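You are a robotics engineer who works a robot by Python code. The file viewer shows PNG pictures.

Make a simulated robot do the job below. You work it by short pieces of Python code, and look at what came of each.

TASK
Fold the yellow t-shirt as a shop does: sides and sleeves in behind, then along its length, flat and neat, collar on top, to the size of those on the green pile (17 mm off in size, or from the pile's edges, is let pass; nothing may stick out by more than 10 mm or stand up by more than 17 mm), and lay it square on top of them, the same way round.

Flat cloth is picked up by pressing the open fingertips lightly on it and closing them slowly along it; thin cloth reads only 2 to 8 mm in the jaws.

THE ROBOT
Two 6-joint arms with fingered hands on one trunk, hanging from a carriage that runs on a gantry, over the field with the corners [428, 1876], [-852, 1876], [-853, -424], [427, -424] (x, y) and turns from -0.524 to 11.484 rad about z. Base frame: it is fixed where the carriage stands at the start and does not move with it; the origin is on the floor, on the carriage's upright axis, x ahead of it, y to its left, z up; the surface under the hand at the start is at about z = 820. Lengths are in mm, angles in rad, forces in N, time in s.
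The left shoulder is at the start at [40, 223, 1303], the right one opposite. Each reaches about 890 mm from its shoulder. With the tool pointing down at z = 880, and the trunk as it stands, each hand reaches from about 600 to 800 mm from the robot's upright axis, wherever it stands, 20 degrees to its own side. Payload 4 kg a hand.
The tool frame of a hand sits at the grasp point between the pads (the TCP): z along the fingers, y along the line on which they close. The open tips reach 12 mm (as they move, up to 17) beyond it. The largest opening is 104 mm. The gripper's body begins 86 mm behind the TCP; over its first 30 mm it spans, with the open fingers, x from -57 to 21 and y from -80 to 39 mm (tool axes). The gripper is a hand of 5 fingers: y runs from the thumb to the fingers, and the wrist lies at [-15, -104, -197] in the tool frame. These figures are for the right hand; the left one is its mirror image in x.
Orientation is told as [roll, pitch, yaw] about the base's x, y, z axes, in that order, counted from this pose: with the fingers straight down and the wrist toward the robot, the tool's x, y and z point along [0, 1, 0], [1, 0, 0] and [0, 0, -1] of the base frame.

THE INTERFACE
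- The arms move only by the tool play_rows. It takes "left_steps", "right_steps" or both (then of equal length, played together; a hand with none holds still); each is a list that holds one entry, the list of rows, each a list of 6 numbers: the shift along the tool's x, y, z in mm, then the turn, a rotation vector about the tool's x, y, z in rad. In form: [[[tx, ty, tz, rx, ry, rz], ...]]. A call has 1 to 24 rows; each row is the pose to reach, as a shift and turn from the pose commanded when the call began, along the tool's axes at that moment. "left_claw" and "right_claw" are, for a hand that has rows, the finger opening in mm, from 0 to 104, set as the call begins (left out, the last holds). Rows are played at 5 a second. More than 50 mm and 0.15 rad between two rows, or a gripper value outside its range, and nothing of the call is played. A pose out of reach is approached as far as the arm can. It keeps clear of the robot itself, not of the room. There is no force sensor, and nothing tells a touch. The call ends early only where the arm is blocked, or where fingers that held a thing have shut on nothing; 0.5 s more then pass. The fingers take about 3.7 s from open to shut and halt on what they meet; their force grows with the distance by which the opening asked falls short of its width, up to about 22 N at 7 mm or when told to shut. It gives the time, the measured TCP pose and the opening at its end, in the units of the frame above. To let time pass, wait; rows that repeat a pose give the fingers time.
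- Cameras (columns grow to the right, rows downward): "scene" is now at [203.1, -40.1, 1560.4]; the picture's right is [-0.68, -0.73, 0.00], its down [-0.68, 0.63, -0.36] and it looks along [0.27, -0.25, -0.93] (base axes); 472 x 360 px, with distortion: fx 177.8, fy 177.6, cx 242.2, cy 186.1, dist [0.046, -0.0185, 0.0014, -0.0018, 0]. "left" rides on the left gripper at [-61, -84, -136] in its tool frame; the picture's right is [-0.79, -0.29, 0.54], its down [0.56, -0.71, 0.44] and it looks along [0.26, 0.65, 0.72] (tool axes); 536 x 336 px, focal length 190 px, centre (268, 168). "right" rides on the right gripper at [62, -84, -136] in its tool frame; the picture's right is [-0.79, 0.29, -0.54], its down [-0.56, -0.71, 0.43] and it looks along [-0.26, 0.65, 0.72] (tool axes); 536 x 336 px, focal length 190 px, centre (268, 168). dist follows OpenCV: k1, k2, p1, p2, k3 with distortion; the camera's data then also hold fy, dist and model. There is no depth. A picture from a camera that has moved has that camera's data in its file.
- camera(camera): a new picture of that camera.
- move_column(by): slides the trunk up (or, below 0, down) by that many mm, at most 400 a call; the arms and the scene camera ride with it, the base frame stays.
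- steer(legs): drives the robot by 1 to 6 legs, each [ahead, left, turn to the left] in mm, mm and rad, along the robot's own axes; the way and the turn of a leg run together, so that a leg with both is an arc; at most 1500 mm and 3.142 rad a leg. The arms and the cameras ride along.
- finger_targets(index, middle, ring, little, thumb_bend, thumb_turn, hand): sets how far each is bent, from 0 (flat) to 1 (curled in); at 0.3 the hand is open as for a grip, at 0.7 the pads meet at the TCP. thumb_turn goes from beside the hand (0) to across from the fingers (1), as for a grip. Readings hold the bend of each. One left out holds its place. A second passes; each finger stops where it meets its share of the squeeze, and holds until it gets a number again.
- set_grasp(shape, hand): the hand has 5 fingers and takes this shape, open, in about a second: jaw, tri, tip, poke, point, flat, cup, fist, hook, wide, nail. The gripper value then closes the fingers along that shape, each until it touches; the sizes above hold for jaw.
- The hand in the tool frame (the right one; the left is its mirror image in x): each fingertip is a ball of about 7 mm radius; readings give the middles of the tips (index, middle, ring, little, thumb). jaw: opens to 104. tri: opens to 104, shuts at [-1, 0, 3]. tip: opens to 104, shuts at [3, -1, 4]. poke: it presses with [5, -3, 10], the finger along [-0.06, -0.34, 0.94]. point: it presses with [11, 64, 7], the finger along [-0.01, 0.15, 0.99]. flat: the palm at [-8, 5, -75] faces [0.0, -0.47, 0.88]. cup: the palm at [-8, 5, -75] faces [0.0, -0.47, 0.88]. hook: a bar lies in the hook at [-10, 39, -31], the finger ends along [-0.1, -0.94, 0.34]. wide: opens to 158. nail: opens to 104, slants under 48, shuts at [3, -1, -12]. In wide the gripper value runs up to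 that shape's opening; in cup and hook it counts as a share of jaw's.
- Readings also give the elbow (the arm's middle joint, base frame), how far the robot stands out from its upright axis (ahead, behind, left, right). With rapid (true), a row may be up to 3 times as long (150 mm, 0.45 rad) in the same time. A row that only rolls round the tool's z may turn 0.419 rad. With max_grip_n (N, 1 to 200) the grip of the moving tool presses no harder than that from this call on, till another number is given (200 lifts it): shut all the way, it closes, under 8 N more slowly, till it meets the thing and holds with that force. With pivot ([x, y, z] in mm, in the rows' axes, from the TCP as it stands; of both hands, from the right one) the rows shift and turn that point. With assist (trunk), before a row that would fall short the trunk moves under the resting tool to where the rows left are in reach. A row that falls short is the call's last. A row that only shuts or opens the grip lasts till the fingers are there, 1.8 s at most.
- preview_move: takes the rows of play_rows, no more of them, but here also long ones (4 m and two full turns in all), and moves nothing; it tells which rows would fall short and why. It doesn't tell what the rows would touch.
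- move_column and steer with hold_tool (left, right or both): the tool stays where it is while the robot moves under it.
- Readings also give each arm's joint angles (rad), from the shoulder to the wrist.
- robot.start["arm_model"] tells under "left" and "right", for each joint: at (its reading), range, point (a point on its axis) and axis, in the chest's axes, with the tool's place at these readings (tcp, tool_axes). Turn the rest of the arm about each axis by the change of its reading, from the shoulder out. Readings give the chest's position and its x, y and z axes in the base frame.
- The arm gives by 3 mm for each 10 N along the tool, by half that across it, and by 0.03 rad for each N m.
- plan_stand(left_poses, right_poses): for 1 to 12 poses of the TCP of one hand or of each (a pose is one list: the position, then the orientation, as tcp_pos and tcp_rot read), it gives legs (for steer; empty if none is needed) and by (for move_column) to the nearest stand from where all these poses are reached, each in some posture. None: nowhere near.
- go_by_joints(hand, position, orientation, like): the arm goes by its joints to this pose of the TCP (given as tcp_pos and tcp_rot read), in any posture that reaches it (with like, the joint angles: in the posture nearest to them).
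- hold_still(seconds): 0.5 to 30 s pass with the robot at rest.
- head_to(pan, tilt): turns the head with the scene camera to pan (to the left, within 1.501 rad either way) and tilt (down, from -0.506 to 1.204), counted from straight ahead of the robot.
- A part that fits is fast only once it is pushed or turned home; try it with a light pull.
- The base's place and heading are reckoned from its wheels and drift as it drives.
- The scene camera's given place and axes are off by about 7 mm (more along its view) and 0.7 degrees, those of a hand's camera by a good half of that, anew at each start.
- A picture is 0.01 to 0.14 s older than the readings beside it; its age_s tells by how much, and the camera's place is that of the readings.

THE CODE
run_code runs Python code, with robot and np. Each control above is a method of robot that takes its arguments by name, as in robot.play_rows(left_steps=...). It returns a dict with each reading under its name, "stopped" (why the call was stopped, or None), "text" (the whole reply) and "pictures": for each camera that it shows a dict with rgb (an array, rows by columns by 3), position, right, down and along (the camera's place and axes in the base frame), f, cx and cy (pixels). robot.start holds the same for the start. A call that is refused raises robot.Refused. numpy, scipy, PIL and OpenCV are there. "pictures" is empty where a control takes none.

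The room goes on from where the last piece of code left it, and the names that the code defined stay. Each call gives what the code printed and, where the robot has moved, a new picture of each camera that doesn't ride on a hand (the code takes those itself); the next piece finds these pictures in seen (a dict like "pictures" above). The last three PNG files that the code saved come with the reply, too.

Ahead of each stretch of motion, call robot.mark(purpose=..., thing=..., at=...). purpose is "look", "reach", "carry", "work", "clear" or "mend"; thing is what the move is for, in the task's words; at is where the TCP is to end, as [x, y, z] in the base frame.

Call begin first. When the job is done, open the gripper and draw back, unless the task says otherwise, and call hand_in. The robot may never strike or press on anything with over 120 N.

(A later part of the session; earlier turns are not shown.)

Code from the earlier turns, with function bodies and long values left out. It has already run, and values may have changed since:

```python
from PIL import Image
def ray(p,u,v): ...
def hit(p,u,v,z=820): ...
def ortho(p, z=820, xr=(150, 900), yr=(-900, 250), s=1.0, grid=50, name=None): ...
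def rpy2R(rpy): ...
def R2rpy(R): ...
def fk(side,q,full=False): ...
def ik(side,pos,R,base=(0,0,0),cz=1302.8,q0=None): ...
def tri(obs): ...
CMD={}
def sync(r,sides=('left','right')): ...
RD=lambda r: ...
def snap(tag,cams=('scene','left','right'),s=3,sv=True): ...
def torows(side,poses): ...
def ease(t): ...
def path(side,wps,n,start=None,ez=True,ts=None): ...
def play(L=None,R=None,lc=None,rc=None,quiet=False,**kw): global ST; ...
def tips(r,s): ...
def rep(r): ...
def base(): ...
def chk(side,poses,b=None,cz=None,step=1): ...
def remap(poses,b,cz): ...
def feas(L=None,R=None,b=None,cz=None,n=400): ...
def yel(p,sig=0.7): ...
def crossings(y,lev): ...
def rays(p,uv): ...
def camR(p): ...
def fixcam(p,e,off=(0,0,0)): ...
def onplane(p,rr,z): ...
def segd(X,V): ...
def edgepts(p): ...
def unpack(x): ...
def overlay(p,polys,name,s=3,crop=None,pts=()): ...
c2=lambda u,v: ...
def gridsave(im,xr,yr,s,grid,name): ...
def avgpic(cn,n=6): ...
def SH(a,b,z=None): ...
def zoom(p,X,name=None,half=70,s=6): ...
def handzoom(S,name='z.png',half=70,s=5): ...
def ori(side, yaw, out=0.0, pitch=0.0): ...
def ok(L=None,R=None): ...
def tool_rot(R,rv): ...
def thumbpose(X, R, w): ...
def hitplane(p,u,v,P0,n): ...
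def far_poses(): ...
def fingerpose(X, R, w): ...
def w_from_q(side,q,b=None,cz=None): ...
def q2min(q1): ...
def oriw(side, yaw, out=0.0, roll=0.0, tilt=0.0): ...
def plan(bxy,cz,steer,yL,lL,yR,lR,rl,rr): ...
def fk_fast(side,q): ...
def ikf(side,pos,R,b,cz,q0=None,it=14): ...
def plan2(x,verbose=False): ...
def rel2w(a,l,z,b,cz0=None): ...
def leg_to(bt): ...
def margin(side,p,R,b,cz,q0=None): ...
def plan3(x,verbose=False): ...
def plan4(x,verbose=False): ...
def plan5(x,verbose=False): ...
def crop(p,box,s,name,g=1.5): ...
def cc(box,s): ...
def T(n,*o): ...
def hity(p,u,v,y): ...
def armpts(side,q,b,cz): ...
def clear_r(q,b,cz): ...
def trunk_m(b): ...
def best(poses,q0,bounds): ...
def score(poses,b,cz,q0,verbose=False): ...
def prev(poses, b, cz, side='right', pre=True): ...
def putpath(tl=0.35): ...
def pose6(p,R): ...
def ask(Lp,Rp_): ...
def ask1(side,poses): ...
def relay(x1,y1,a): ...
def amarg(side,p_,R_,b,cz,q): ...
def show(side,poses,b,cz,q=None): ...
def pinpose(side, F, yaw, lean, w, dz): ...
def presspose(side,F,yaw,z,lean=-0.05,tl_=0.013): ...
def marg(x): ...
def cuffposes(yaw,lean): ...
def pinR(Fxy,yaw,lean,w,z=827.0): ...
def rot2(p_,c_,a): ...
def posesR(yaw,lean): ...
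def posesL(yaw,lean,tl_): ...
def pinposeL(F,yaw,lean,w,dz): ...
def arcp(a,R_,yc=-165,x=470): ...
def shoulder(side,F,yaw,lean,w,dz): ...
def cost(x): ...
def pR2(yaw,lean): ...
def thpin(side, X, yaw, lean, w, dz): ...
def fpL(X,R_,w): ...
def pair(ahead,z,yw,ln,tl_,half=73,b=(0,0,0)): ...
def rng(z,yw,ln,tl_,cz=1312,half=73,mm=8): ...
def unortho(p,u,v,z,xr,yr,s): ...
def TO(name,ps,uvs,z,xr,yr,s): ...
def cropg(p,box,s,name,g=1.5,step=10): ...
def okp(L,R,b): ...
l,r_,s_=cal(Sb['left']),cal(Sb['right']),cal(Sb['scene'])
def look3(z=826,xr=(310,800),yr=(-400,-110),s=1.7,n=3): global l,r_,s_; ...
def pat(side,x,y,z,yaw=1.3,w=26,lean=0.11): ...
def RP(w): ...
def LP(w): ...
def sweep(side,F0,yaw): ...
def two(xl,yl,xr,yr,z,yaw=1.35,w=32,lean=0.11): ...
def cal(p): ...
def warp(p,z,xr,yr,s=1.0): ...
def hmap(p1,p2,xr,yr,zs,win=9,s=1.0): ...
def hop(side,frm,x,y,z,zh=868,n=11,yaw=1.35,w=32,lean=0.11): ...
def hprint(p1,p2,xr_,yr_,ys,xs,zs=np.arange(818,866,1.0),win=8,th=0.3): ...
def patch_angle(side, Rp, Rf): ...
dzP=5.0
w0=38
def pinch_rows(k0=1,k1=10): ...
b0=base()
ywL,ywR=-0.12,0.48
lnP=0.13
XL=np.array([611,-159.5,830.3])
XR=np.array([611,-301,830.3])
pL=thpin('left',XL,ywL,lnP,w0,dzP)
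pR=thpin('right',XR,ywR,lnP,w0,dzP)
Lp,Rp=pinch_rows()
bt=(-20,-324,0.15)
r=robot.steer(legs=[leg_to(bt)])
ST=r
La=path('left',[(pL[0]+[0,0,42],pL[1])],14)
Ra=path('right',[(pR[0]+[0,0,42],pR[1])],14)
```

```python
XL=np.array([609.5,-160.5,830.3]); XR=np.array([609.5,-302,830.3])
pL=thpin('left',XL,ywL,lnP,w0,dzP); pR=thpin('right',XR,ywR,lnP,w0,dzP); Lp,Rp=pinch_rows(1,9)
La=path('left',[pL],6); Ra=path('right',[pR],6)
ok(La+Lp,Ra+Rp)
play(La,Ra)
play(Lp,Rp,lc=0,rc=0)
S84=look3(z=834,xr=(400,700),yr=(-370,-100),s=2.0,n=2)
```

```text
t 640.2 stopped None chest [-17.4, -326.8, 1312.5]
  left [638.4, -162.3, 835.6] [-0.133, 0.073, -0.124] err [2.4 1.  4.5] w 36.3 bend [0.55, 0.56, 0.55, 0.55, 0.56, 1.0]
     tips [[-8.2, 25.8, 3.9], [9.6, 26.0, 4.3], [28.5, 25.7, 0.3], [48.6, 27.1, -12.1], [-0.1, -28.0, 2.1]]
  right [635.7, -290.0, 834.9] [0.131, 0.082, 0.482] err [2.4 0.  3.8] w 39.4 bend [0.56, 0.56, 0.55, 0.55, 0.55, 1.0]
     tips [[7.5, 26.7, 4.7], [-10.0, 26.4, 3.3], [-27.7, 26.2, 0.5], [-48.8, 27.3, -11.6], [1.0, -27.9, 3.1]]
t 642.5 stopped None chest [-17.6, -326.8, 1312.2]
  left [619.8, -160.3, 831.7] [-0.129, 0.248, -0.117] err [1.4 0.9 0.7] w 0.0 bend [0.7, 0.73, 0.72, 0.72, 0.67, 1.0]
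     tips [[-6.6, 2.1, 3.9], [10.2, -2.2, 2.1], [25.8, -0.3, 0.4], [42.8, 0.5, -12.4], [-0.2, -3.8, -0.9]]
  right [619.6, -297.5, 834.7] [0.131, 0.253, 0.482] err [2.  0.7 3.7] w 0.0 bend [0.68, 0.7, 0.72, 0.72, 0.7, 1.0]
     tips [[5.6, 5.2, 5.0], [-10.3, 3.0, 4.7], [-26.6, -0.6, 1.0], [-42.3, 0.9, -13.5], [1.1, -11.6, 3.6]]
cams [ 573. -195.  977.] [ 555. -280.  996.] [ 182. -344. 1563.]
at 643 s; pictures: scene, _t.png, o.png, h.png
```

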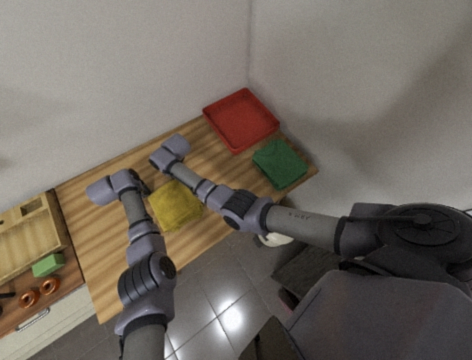

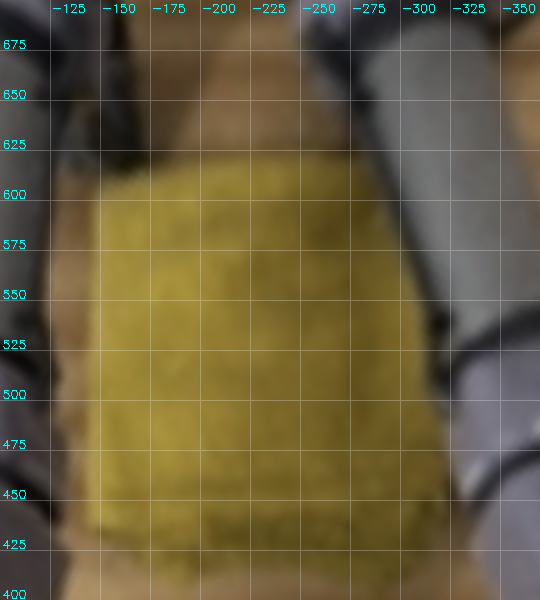

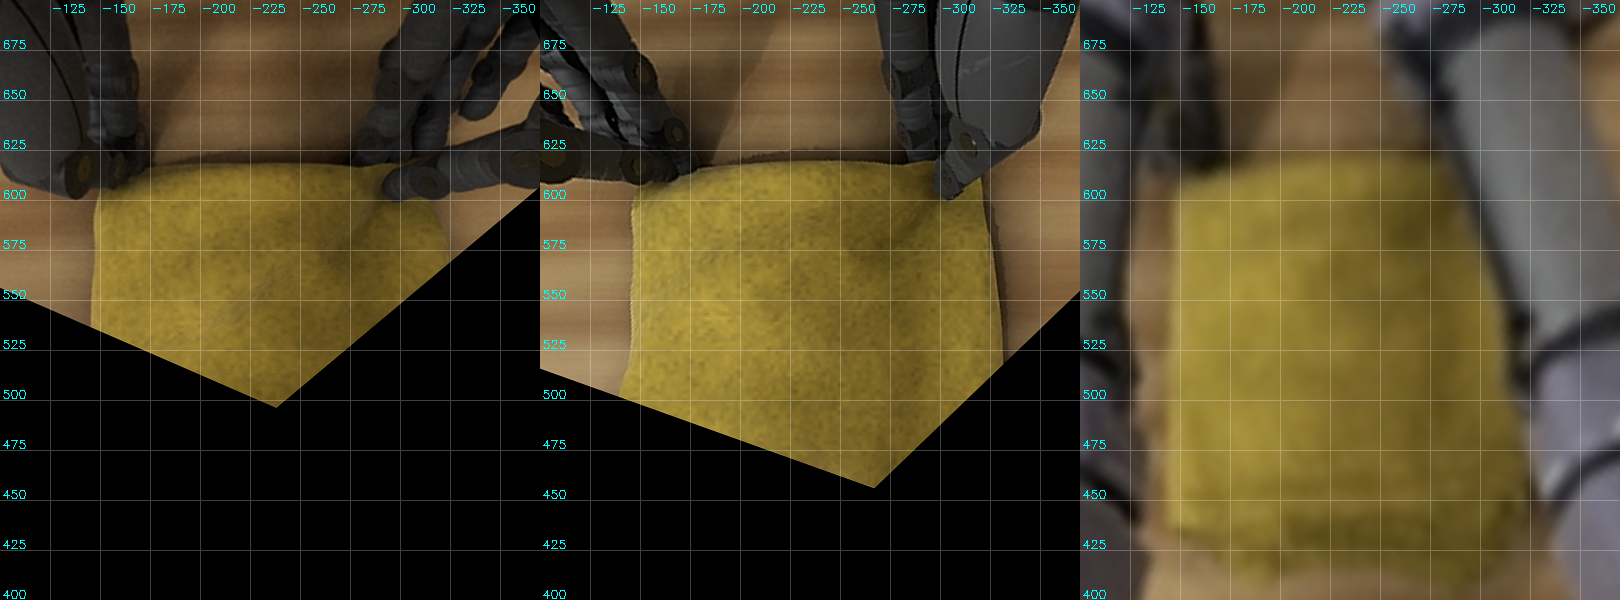

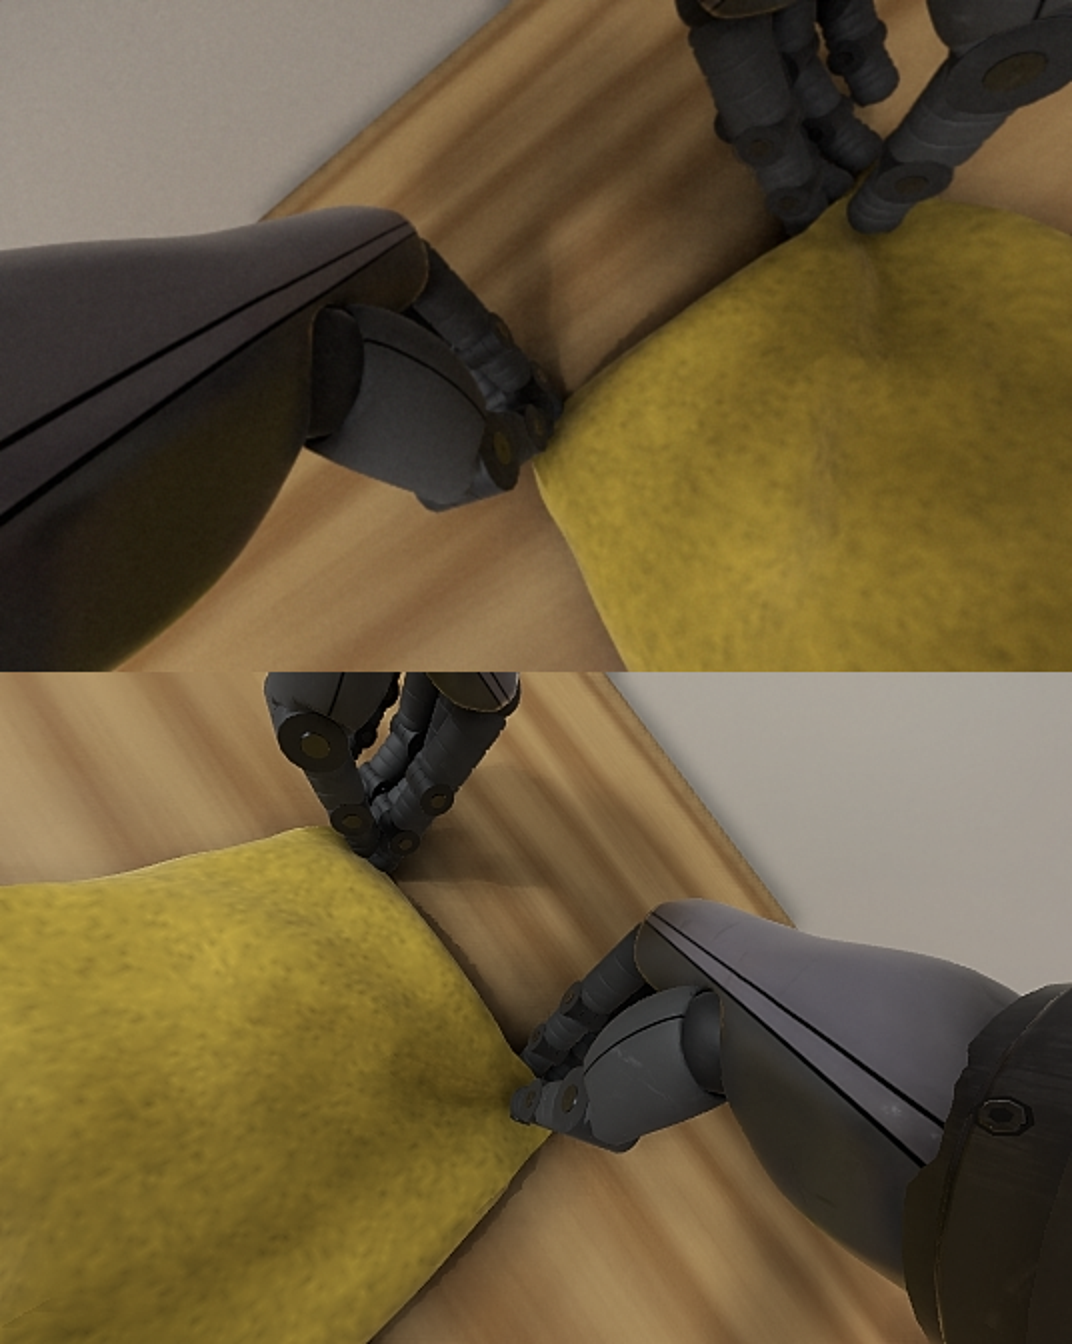

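```python
cropg(S84['left'],(380,60,480,150),9,'a.png',1.6)
cropg(S84['right'],(140,40,240,130),9,'b.png',1.4)
cropg(S84['right'],(220,170,320,260),9,'c.png',1.5)
print(np.round(tips(ST,'left'),1)); print(np.round(tips(ST,'right'),1))
hprint(l,r_,(500,650),(-340,-125),range(-145,-326,-15),range(630,510,-10),win=6)
```

```text
[[ 620.3 -167.4  828.3]
 [ 618.  -150.2  828.9]
 [ 621.6 -134.8  828.2]
 [ 627.1 -116.8  838.2]
 [ 616.4 -160.   833.5]]
[[ 620.2 -290.2  829.3]
 [ 625.3 -305.4  828.1]
 [ 630.3 -321.5  830.5]
 [ 642.4 -334.9  842.1]
 [ 608.2 -301.7  834.3]]
x\y   -145  -160  -175  -190  -205  -220  -235  -250  -265  -280  -295  -310  -325
 630   839   841   818   822   829   837   842   845   837   824   845   844   835
 620     .   835   823   824   832   841   847   848   846   840   845     .     .
 610     .   831   826   826   837   844   848   849   840   838   833     .     .
 600     .   849   837   844   843   842   841   841   840   837   826   850     .
 590   836   837   843   843   844   843   842   842   840   830   827   828     .
 580   836   837   843   844   846   846   847   844   838   832   832     .     .
 570   835   837   843   847   848   849   847   842   840   835     .     .     .
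 560   834   837   844   848   850   849     .   839   840     .     .     .     .
 550     .     .     .   848   849   838   837   839     .   864     .   824     .
 540   854     .     .     .     .   836   837   840     .     .     .     .     .
 530     .     .     .     .     .   835   838     .     .     .     .     .     .
 520     .     .     .     .     .     .     .     .     .     .     .     .     .
at 643 s; pictures: a.png, b.png, c.png
```

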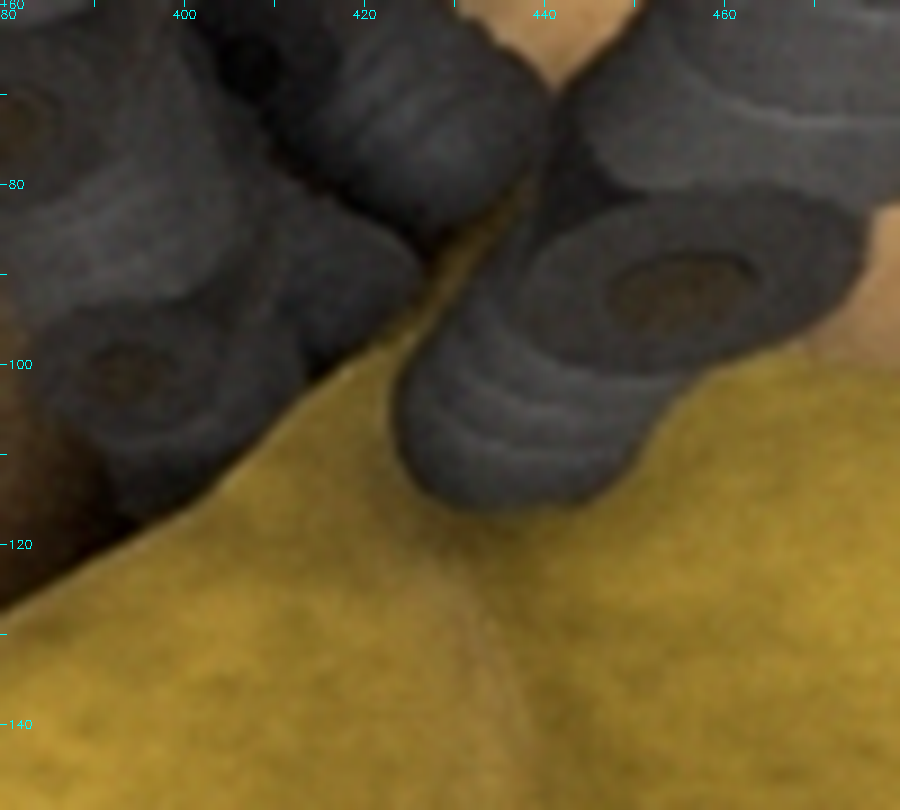

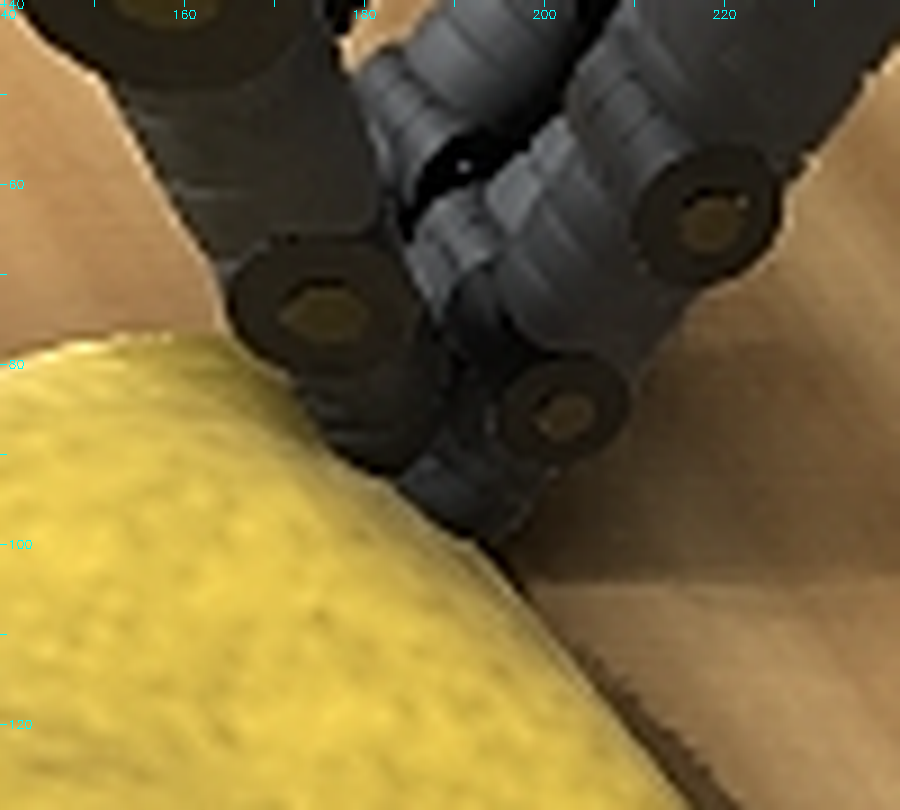

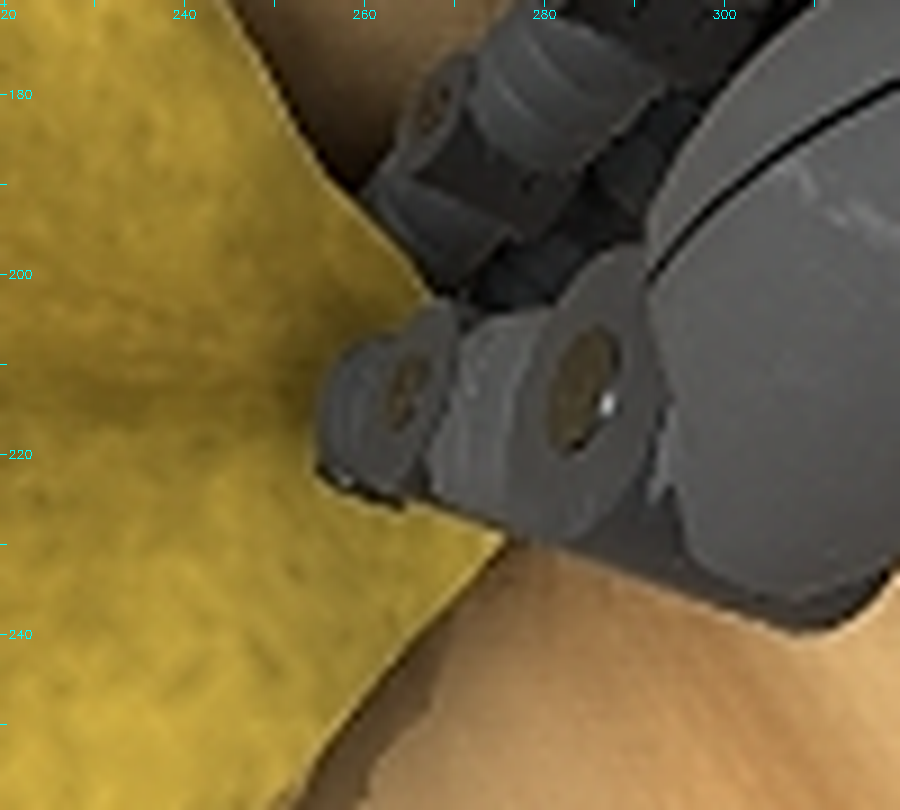

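```python
robot.mark(purpose='mend',thing='yellow t-shirt left fold corner',at=[630,-161,865])
La=path('left',[(CMD['left'][0]+[10,0,12],CMD['left'][1]),(np.array([632,-161,866.]),oriw('left',ywL,lnP,0,-0.2))],10)
Ra=path('right',[(CMD['right'][0]+[8,0,22],CMD['right'][1])],10)
ok(La,Ra); play(La,Ra,lc=52)
S85=look3(z=834,xr=(400,700),yr=(-370,-100),s=2.0,n=2)
cropg(S85['left'],(340,40,480,150),7,'a.png',1.6)
```

```text
t 645.4 stopped None chest [-17.9, -326.9, 1312.2]
  left [632.0, -160.2, 866.1] [-0.133, 0.197, -0.117] err [-0.   0.8  0.1] w 52.6 bend [0.5, 0.5, 0.5, 0.5, 0.5, 1.0]
     tips [[-9.9, 32.4, 4.4], [10.1, 33.4, 3.9], [28.8, 33.2, -0.2], [50.3, 33.7, -12.3], [0.2, -34.1, 3.6]]
  right [625.1, -298.3, 853.2] [0.131, 0.255, 0.482] err [-0.5 -0.1  0.2] w 0.0 bend [0.7, 0.7, 0.72, 0.72, 0.7, 1.0]
     tips [[5.6, 5.2, 5.0], [-10.4, 3.9, 5.4], [-25.6, -1.5, 1.0], [-42.3, 0.9, -13.5], [-0.3, -11.3, 4.3]]
cams [ 578. -193. 1009.] [ 560. -281. 1014.] [ 182. -344. 1563.]
at 645 s; pictures: scene, o.png, h.png, a.png
```

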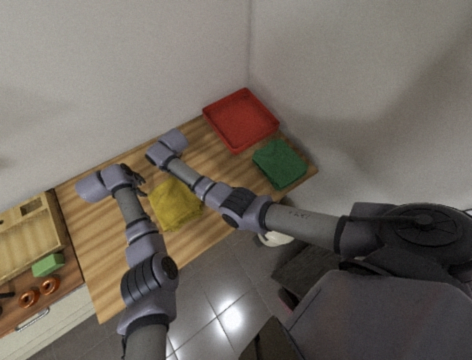

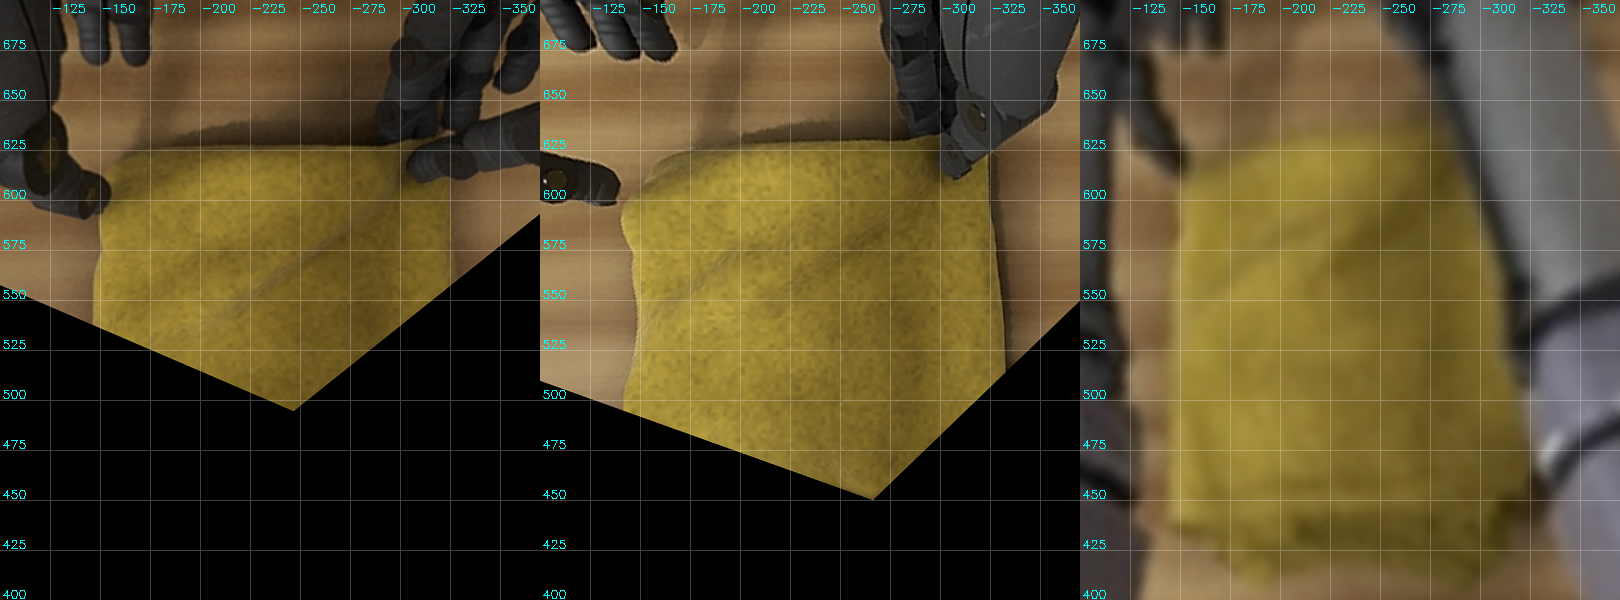

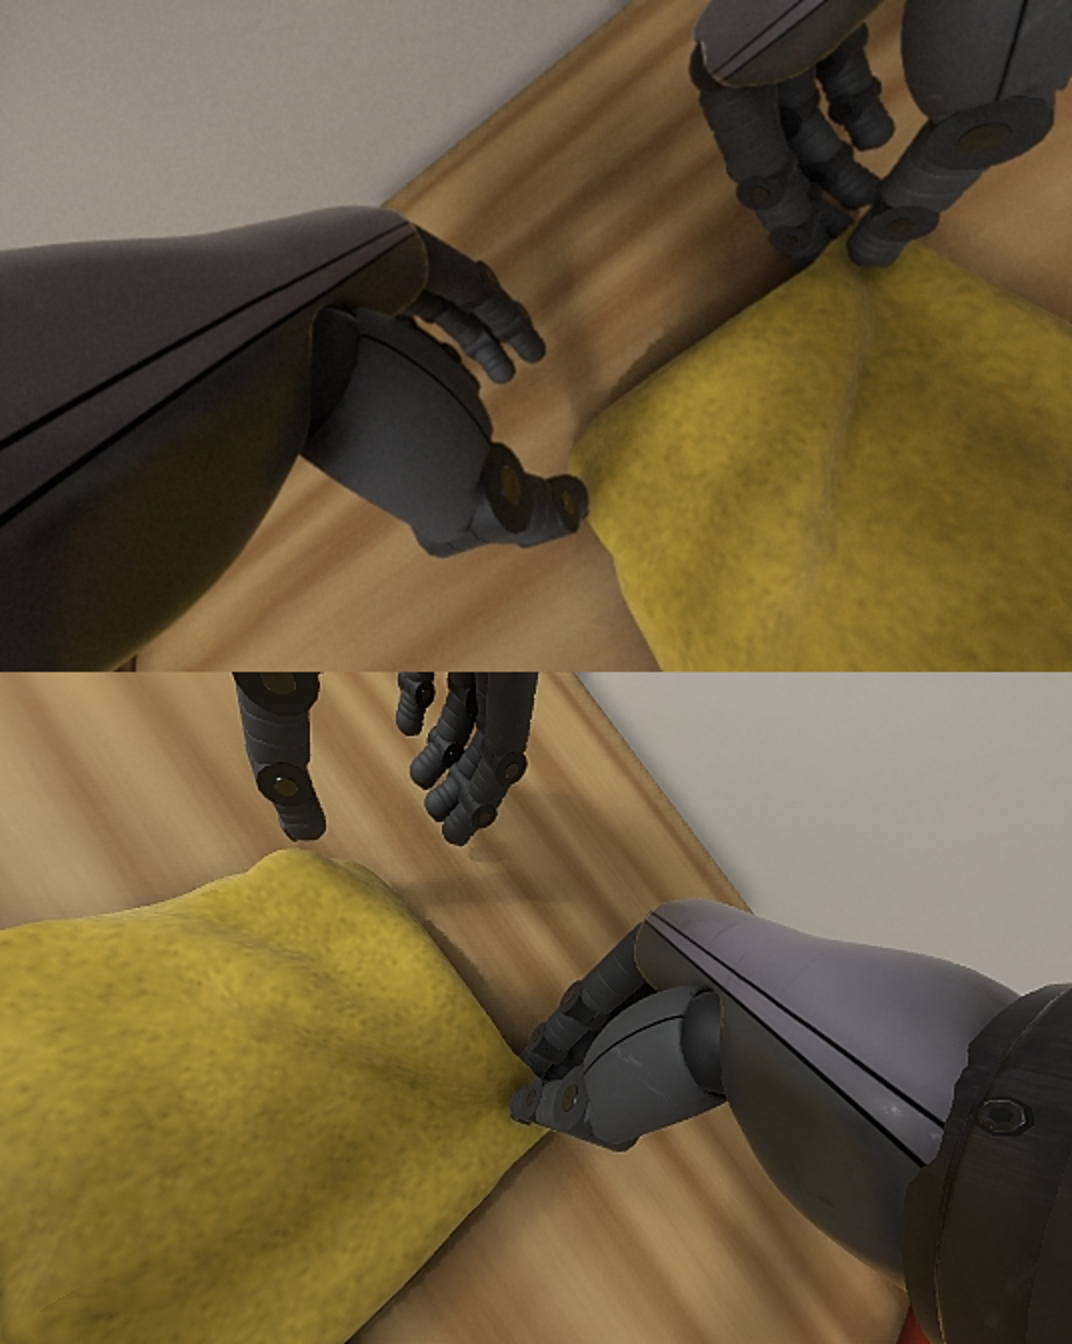

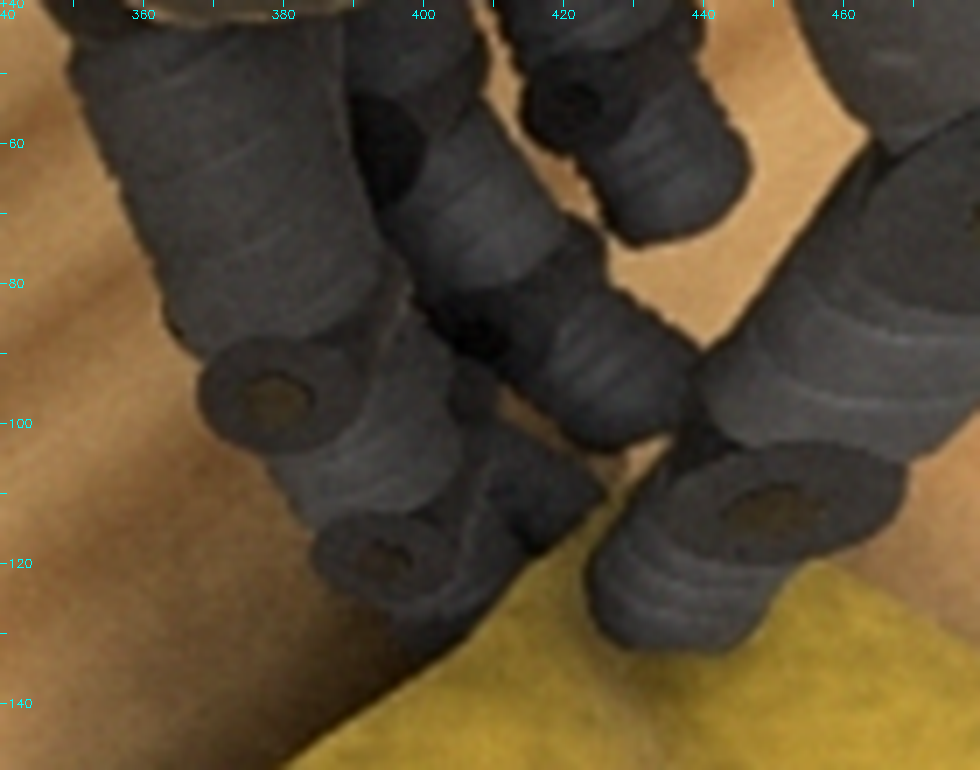

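```python
robot.mark(purpose='mend',thing='yellow t-shirt fold edge',at=[645,-298,890])
Ra=path('right',[(np.array([644,-299,890.]),oriw('right',ywR,lnP+0.03,0,-0.2))],8)
ok(None,Ra); play(None,Ra)
S86=look3(z=840,xr=(400,700),yr=(-370,-100),s=2.0,n=2)
hprint(l,r_,(500,670),(-340,-125),range(-145,-326,-15),range(650,510,-10),zs=np.arange(818,900,1.0),win=5)
```

```text
t 647.2 stopped None chest [-18.0, -327.0, 1312.2]
  left [632.1, -160.1, 866.2] [-0.133, 0.197, -0.117] err [0.1 0.9 0.2] w 52.6 bend [0.5, 0.5, 0.5, 0.5, 0.5, 1.0]
     tips [[-9.9, 32.4, 4.4], [10.1, 33.4, 3.9], [28.8, 33.2, -0.2], [50.3, 33.7, -12.3], [0.2, -34.1, 3.6]]
  right [644.1, -299.2, 890.3] [0.157, 0.204, 0.482] err [ 0.1 -0.2  0.3] w 0.0 bend [0.7, 0.7, 0.72, 0.72, 0.7, 1.0]
     tips [[5.6, 5.2, 5.0], [-10.4, 3.9, 5.4], [-25.6, -1.5, 1.0], [-42.3, 0.9, -13.5], [-0.3, -11.3, 4.3]]
cams [ 578. -193. 1009.] [ 574. -289. 1050.] [ 182. -344. 1563.]
x\y   -145  -160  -175  -190  -205  -220  -235  -250  -265  -280  -295  -310  -325
 650   819   848   849   832   851   861   873   866   868   862   884   898   826
 640   833   836   840   850   866   871   884   881   885   892   887   835   829
 630     .   845   848   861   866   895   899   882   888   889   885   882   824
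 620     .   862   856   861   863   865   868   880   878   887   873   882   864
 610     .   861   856   858   855   857   863   869   876   879   872   869   859
 600   899   862   850   847   849   854   860   868   865   866   871   867   852
 590   883   886   840   843   850   854   861   862   854   865   865   862     .
 580   884   832   838   848   852   855   856   846   845   854   849   870   850
 570   828   828   839   848   850   853   839   839   842   850   847     .     .
 560   827   828   840   840   837   835   835   836   838   847     .     .     .
 550   864   830   839   837   834   833   834   835   837     .     .     .     .
 540   860   883     .   834   833   833   834   835   838     .   854     .     .
 530     .     .   844     .     .   835   836   836     .     .     .     .     .
 520     .     .     .     .     .     .   837     .     .     .   827     .     .
at 647 s; pictures: scene, _t.png, o.png, h.png
```

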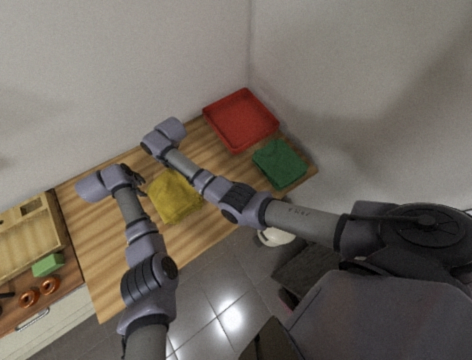

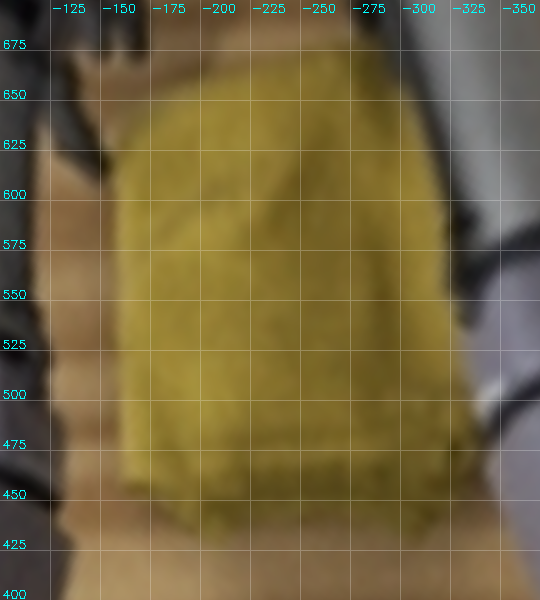

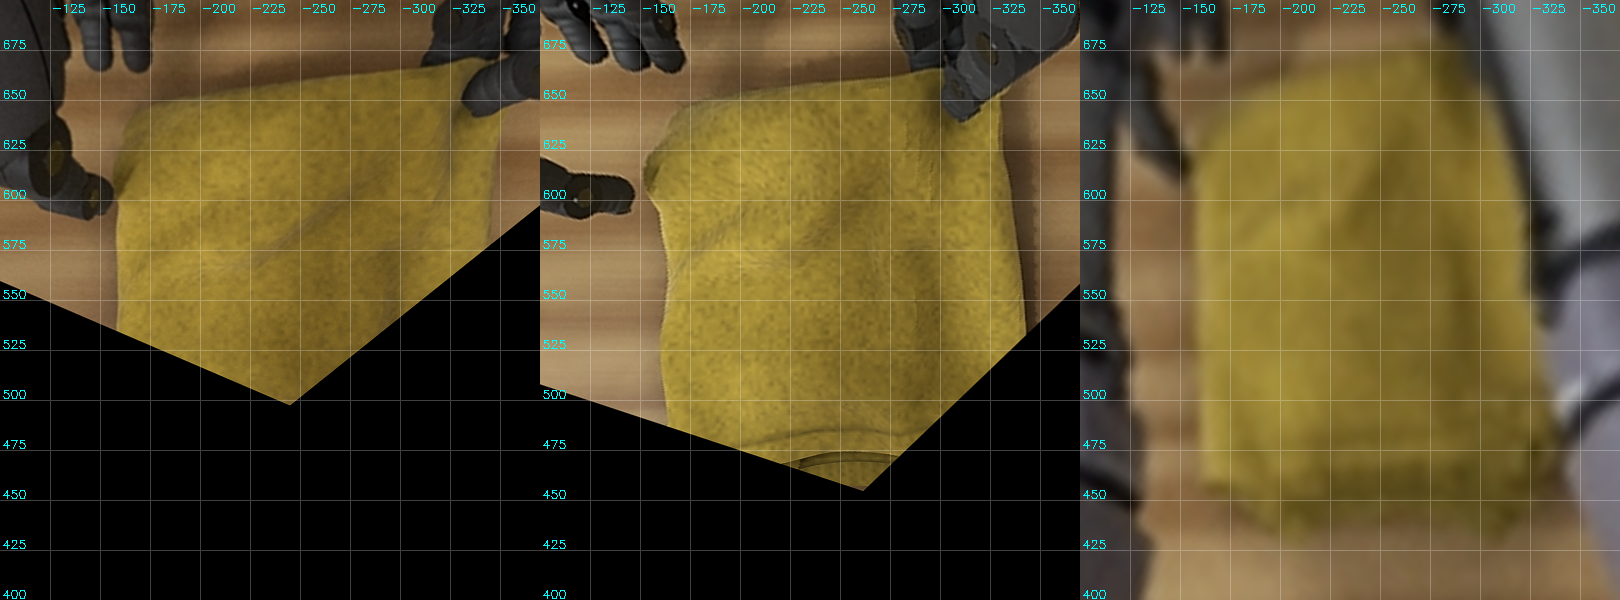

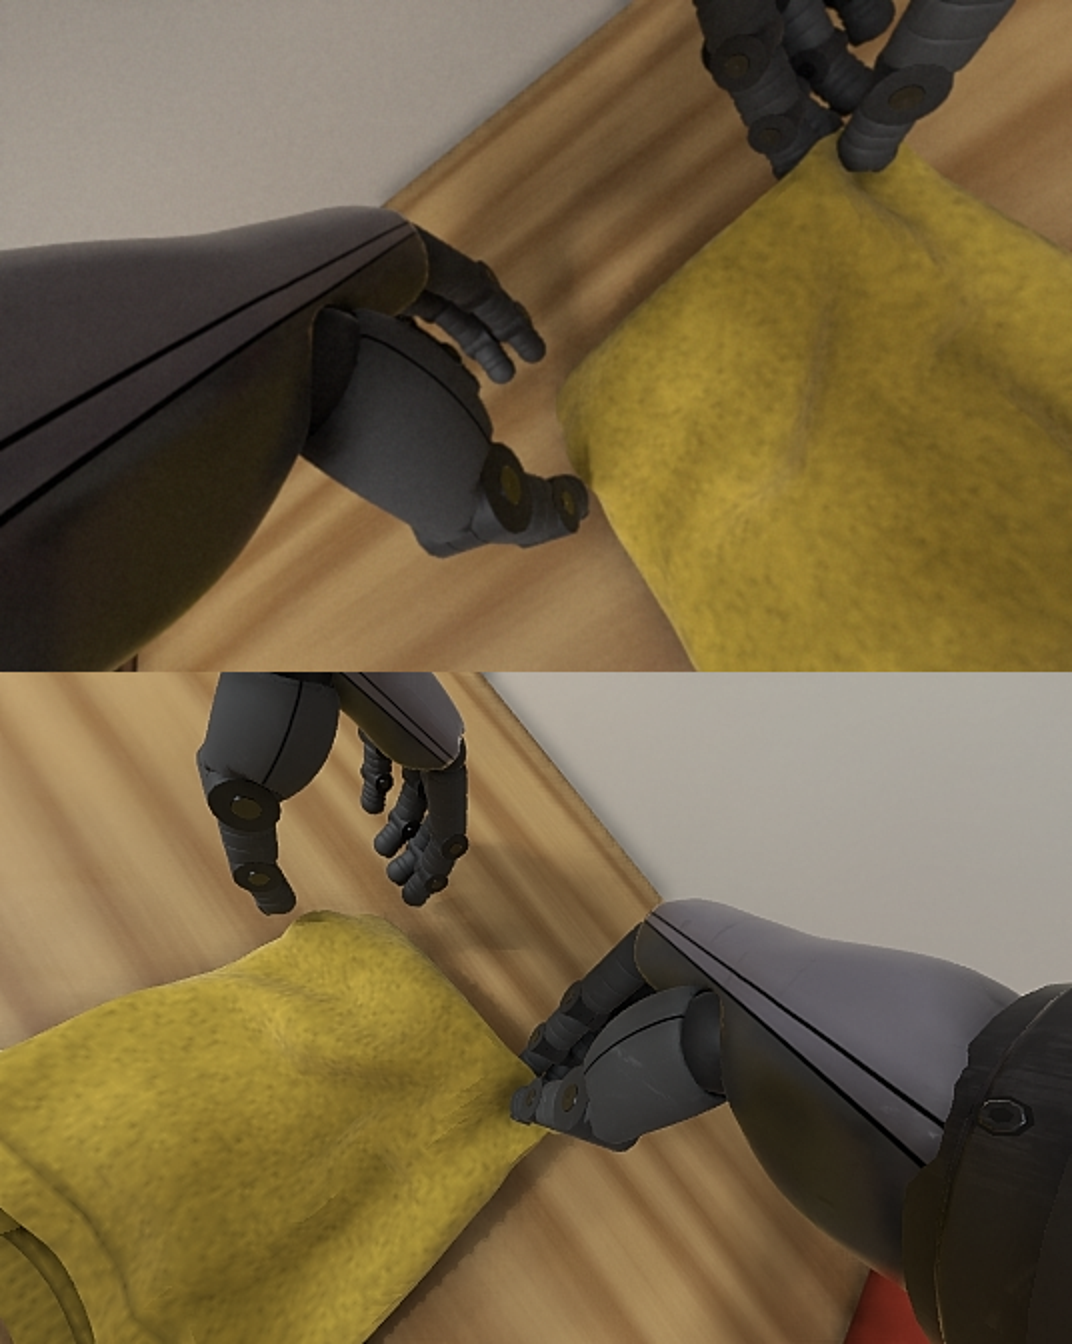

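```python
cropg(S86['left'],(255,140,365,260),8,'a.png',1.7)
cropg(S86['right'],(110,80,240,190),8,'b.png',1.4)
ims=[]
for p in (l,r_):
    raw=ortho(p,855,(570,670),(-230,-130),5,10,'/tmp/_t.png'); ims.append(np.clip(np.array(Image.open('/tmp/_t.png')).astype(float)*1.3,0,255).astype(np.uint8))
Image.fromarray(np.hstack(ims)).save('c.png')
hprint(l,r_,(570,670),(-240,-125),range(-150,-226,-5),range(655,580,-5),zs=np.arange(818,880,1.0),win=3.5,th=0.45)
```

```text
x\y   -150  -155  -160  -165  -170  -175  -180  -185  -190  -195  -200  -205  -210  -215  -220  -225
 655   845   846   847   848   848   848   849   824   833   841   843   845   848   839   843   856
 650   850   851   852   851   850   851   823   826   831   846   848   854   855   861   862   861
 645   826     .     .   835   837   841   845   827   848   850   855   863   865   868   870   875
 640   833   835   835     .   838   841   847   849   851   855   863   866   867   869   879   879
 635   838   844   839     .     .     .     .   846   857   860   864   866   867   869   871   873
 630   846   852   860   844   847   850   879     .   862   863   864   866   867   869   871   873
 625   868   858   869   846   849   852     .     .   862   863   864   865   866   867   868   869
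 620   851   858   869   879   855   857   858   860   861   862   863   864   864   864   865   867
 615   857   861   865   855   857   858   859   860   860   860   860   859   859   859   860   862
 610   859   861   861   855   856   857   857   857   857   856   852   854   856   856   858   858
 605   859   861   861   861   854   855   855   855   853   850   849   850   851   854   856   857
 600   868   861   862   863   849   852   852   850   848   847   848   849   850   852   854   856
 595     .   860   862   839   843   847   843   844   844   845   848   850   851   852   853   856
 590   879   836   836   837   840   842   841   842   843   844   848   850   851   852   855   857
 585   879   834   834   835   838   839   839   841   844   846   848   851   852   854   856   857
at 647 s; pictures: b.png, _t.png, c.png
```

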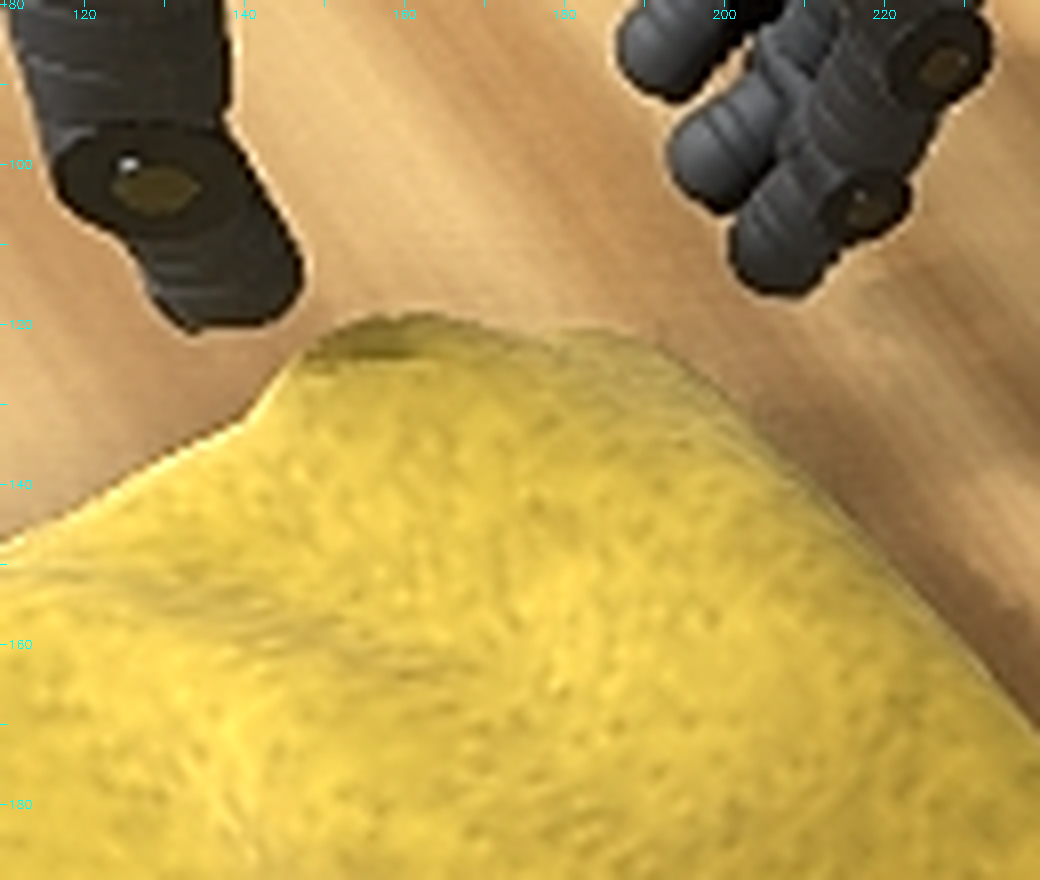

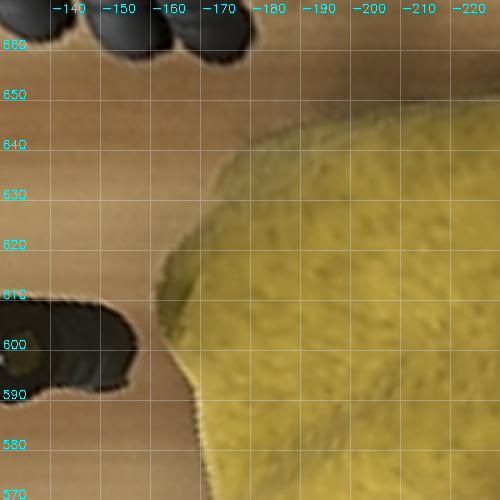

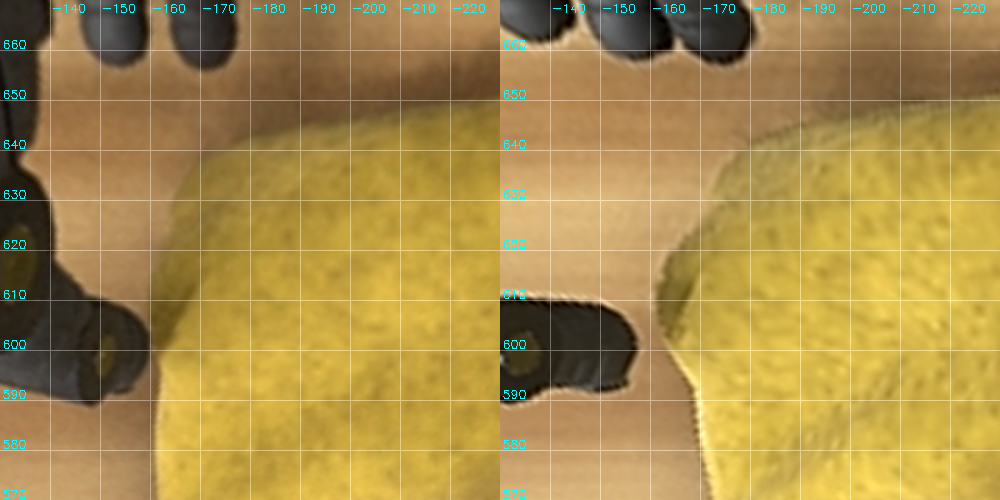

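```python
def fpose(F,yaw,lean,tl,w): return fingerpose(F,oriw('left',yaw,lean,0,tl),w)
wS=60
e0=fpose([667,-207,830],-0.45,0.27,-0.62,wS); e1=fpose([631,-203,830],-0.45,0.27,-0.62,wS); e2=fpose([629,-184,843],-0.22,0.2,-0.6,wS)
e3=fpose([630,-184,848],-0.2,0.2,-0.5,4)
rH=(np.array([644,-299,893.]),oriw('right',0.5,0.33,0,-0.42))
TL=np.array([[-10,36,4.4],[10.1,37,3.9],[29,37,-0.2],[51,37,-12.3],[0.2,-38,3]])
for e in (e0,e1,e2): print(np.round(e[0]+TL@e[1].T).tolist(), 'wr',np.round(e[0]+e[1]@np.array([15,-104,-197])))
print('right wr',np.round(rH[0]+rH[1]@np.array([-15,-104,-197])))
for bt in [(90,-250,0.0),(92,-290,0.06),(75,-280,0.05)]:
    print(bt,okp([e0,e1,e2,e3],[rH]*4,bt)); print('  now-poses',okp([CMD['left']],[CMD['right']],bt))
    show('left',[e0,e1,e2,e3],bt,1312); show('right',[rH],bt,1312)
```

```text
[[663.0, -216.0, 833.0], [670.0, -197.0, 828.0], [677.0, -180.0, 827.0], [691.0, -159.0, 832.0], [612.0, -180.0, 874.0]] wr [ 692. -144. 1067.]
[[627.0, -212.0, 833.0], [634.0, -193.0, 828.0], [641.0, -176.0, 827.0], [655.0, -155.0, 832.0], [576.0, -176.0, 874.0]] wr [ 656. -140. 1067.]
[[627.0, -194.0, 845.0], [630.0, -174.0, 842.0], [634.0, -155.0, 842.0], [644.0, -133.0, 848.0], [569.0, -170.0, 886.0]] wr [ 634. -129. 1083.]
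right wr [ 663. -378. 1101.]
(90, -250, 0.0) left hand would fall short: row 2, 3, 4 (row 2: the arm would meet the robot's body; short by 18.0 mm and 0.0 rad; the last pose is in reach with the trunk moved by 150.0 mm; with assist the robot looks for a place from which the rows are in reach)
  now-poses left hand would fall short: row 1 (row 1: the arm would meet the robot's body; short by 84.0 mm and 0.105 rad; no clear posture reaches the last pose from here; it does with the tool turned by [-0.035, 0.524, -0.07] rad about the base axes; with assist the rob | right hand would fall short: row 1 (row 1: the arm would meet the robot's body; short by 62.0 mm and 0.087 rad; the last pose is in reach with the trunk moved by 150.0 mm; with assist the robot looks for a place from which the rows are in reach)
l [ 642. -194.  855.] [ 0.76 -0.31  0.    0.84 -0.01 -1.63 -0.07] m 10 lim 0 elb [ 377. -133. 1095.] wr [ 692. -143. 1067.]
l [ 606. -190.  855.] [ 0.61 -0.34  0.    1.09 -0.06 -1.74 -0.1 ] m -20 lim 0 elb [ 340. -143. 1063.] wr [ 656. -139. 1067.]
l [ 601. -177.  867.] [ 0.53 -0.36  0.    1.25 -0.15 -1.76  0.04] m -37 lim 0 elb [ 320. -147. 1050.] wr [ 634. -129. 1083.]
l [ 624. -182.  856.] [ 0.53 -0.35  0.    1.23 -0.13 -1.63  0.05] m -35 lim 0 elb [ 320. -145. 1049.] wr [ 634. -129. 1073.]
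r [ 644. -299.  893.] [ 0.63 -0.32  0.    1.19  0.07 -1.7  -0.14] m -7 lim 0 elb [ 348. -365. 1067.] wr [ 663. -378. 1102.]
(92, -290, 0.06) left hand would fall short: row 2, 3, 4 (row 2: the arm would meet the robot's body; short by 7.0 mm and 0.0 rad; the last pose is in reach with the trunk moved by 100.0 mm; with assist the robot looks for a place from which the rows are in reach) | right hand would fall short: row 1, 2, 3, 4 (row 1: the arm would meet the robot's body; short by 27.0 mm and 0.07 rad; another posture of the arm reaches the last pose; with assist the robot looks for a place from which the rows are in reach)
  now-poses left hand would fall short: row 1 (row 1: the arm would meet the robot's body; short by 75.0 mm and 0.052 rad; no clear posture reaches the last pose from here; it does with the tool turned by [-0.175, 0.192, 0.017] rad about the base axes; with assist the rob | right hand would fall short: row 1 (row 1: the arm would meet the robot's body; short by 70.0 mm and 0.07 rad; no clear posture reaches the last pose from here; it does with the tool turned by [0.052, 0.262, 0.0] rad about the base axes; with assist the robot 
l [ 642. -194.  855.] [ 0.78 -0.3   0.    0.8   0.01 -1.62 -0.13] m 18 lim 0 elb [ 377. -152. 1100.] wr [ 692. -143. 1067.]
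l [ 606. -190.  855.] [ 0.63 -0.33  0.    1.06 -0.05 -1.74 -0.16] m -10 lim 0 elb [ 341. -162. 1066.] wr [ 656. -139. 1067.]
l [ 601. -177.  867.] [ 0.55 -0.33  0.    1.23 -0.12 -1.77 -0.01] m -25 lim 0 elb [ 322. -166. 1051.] wr [ 634. -129. 1083.]
l [ 624. -182.  856.] [ 0.55 -0.33  0.    1.21 -0.1  -1.64 -0.01] m -23 lim 0 elb [ 321. -164. 1050.] wr [ 634. -129. 1073.]
r [ 644. -299.  893.] [ 0.61 -0.34  0.    1.23  0.04 -1.69 -0.09] m -19 lim 0 elb [ 348. -383. 1063.] wr [ 663. -378. 1102.]
(75, -280, 0.05) left hand would fall short: row 3, 4 (row 3: the arm would meet the robot's body; short by 12.0 mm and 0.122 rad; the last pose is in reach with the trunk moved by 50.0 mm; with assist the robot looks for a place from which the rows are in reach)
  now-poses left hand would fall short: row 1 (row 1: the arm would meet the robot's body; short by 62.0 mm and 0.052 rad; no clear posture reaches the last pose from here; it does with the tool turned by [-0.262, 0.0, 0.052] rad about the base axes; with assist the robot | right hand would fall short: row 1 (row 1: the arm would meet the robot's body; short by 51.0 mm and 0.052 rad; the last pose is in reach with the trunk moved by 150.0 mm; with assist the robot looks for a place from which the rows are in reach)
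l [ 642. -194.  855.] [ 0.87 -0.29  0.    0.63  0.03 -1.54 -0.11] m 22 lim 0 elb [ 381. -141. 1124.] wr [ 692. -143. 1067.]
l [ 606. -190.  855.] [ 0.69 -0.32  0.    0.96 -0.03 -1.69 -0.13] m 1 lim 0 elb [ 340. -152. 1079.] wr [ 656. -139. 1067.]
l [ 601. -177.  867.] [ 0.61 -0.33  0.    1.14 -0.11 -1.73  0.01] m -14 lim 0 elb [ 320. -155. 1062.] wr [ 634. -129. 1083.]
l [ 624. -182.  856.] [ 0.6  -0.32  0.    1.12 -0.09 -1.6   0.02] m -12 lim 0 elb [ 320. -154. 1061.] wr [ 634. -129. 1073.]
r [ 644. -299.  893.] [ 0.67 -0.31  0.    1.13  0.08 -1.66 -0.09] m 1 lim 0 elb [ 347. -384. 1074.] wr [ 663. -378. 1102.]
at 647 s; pictures: scene
```

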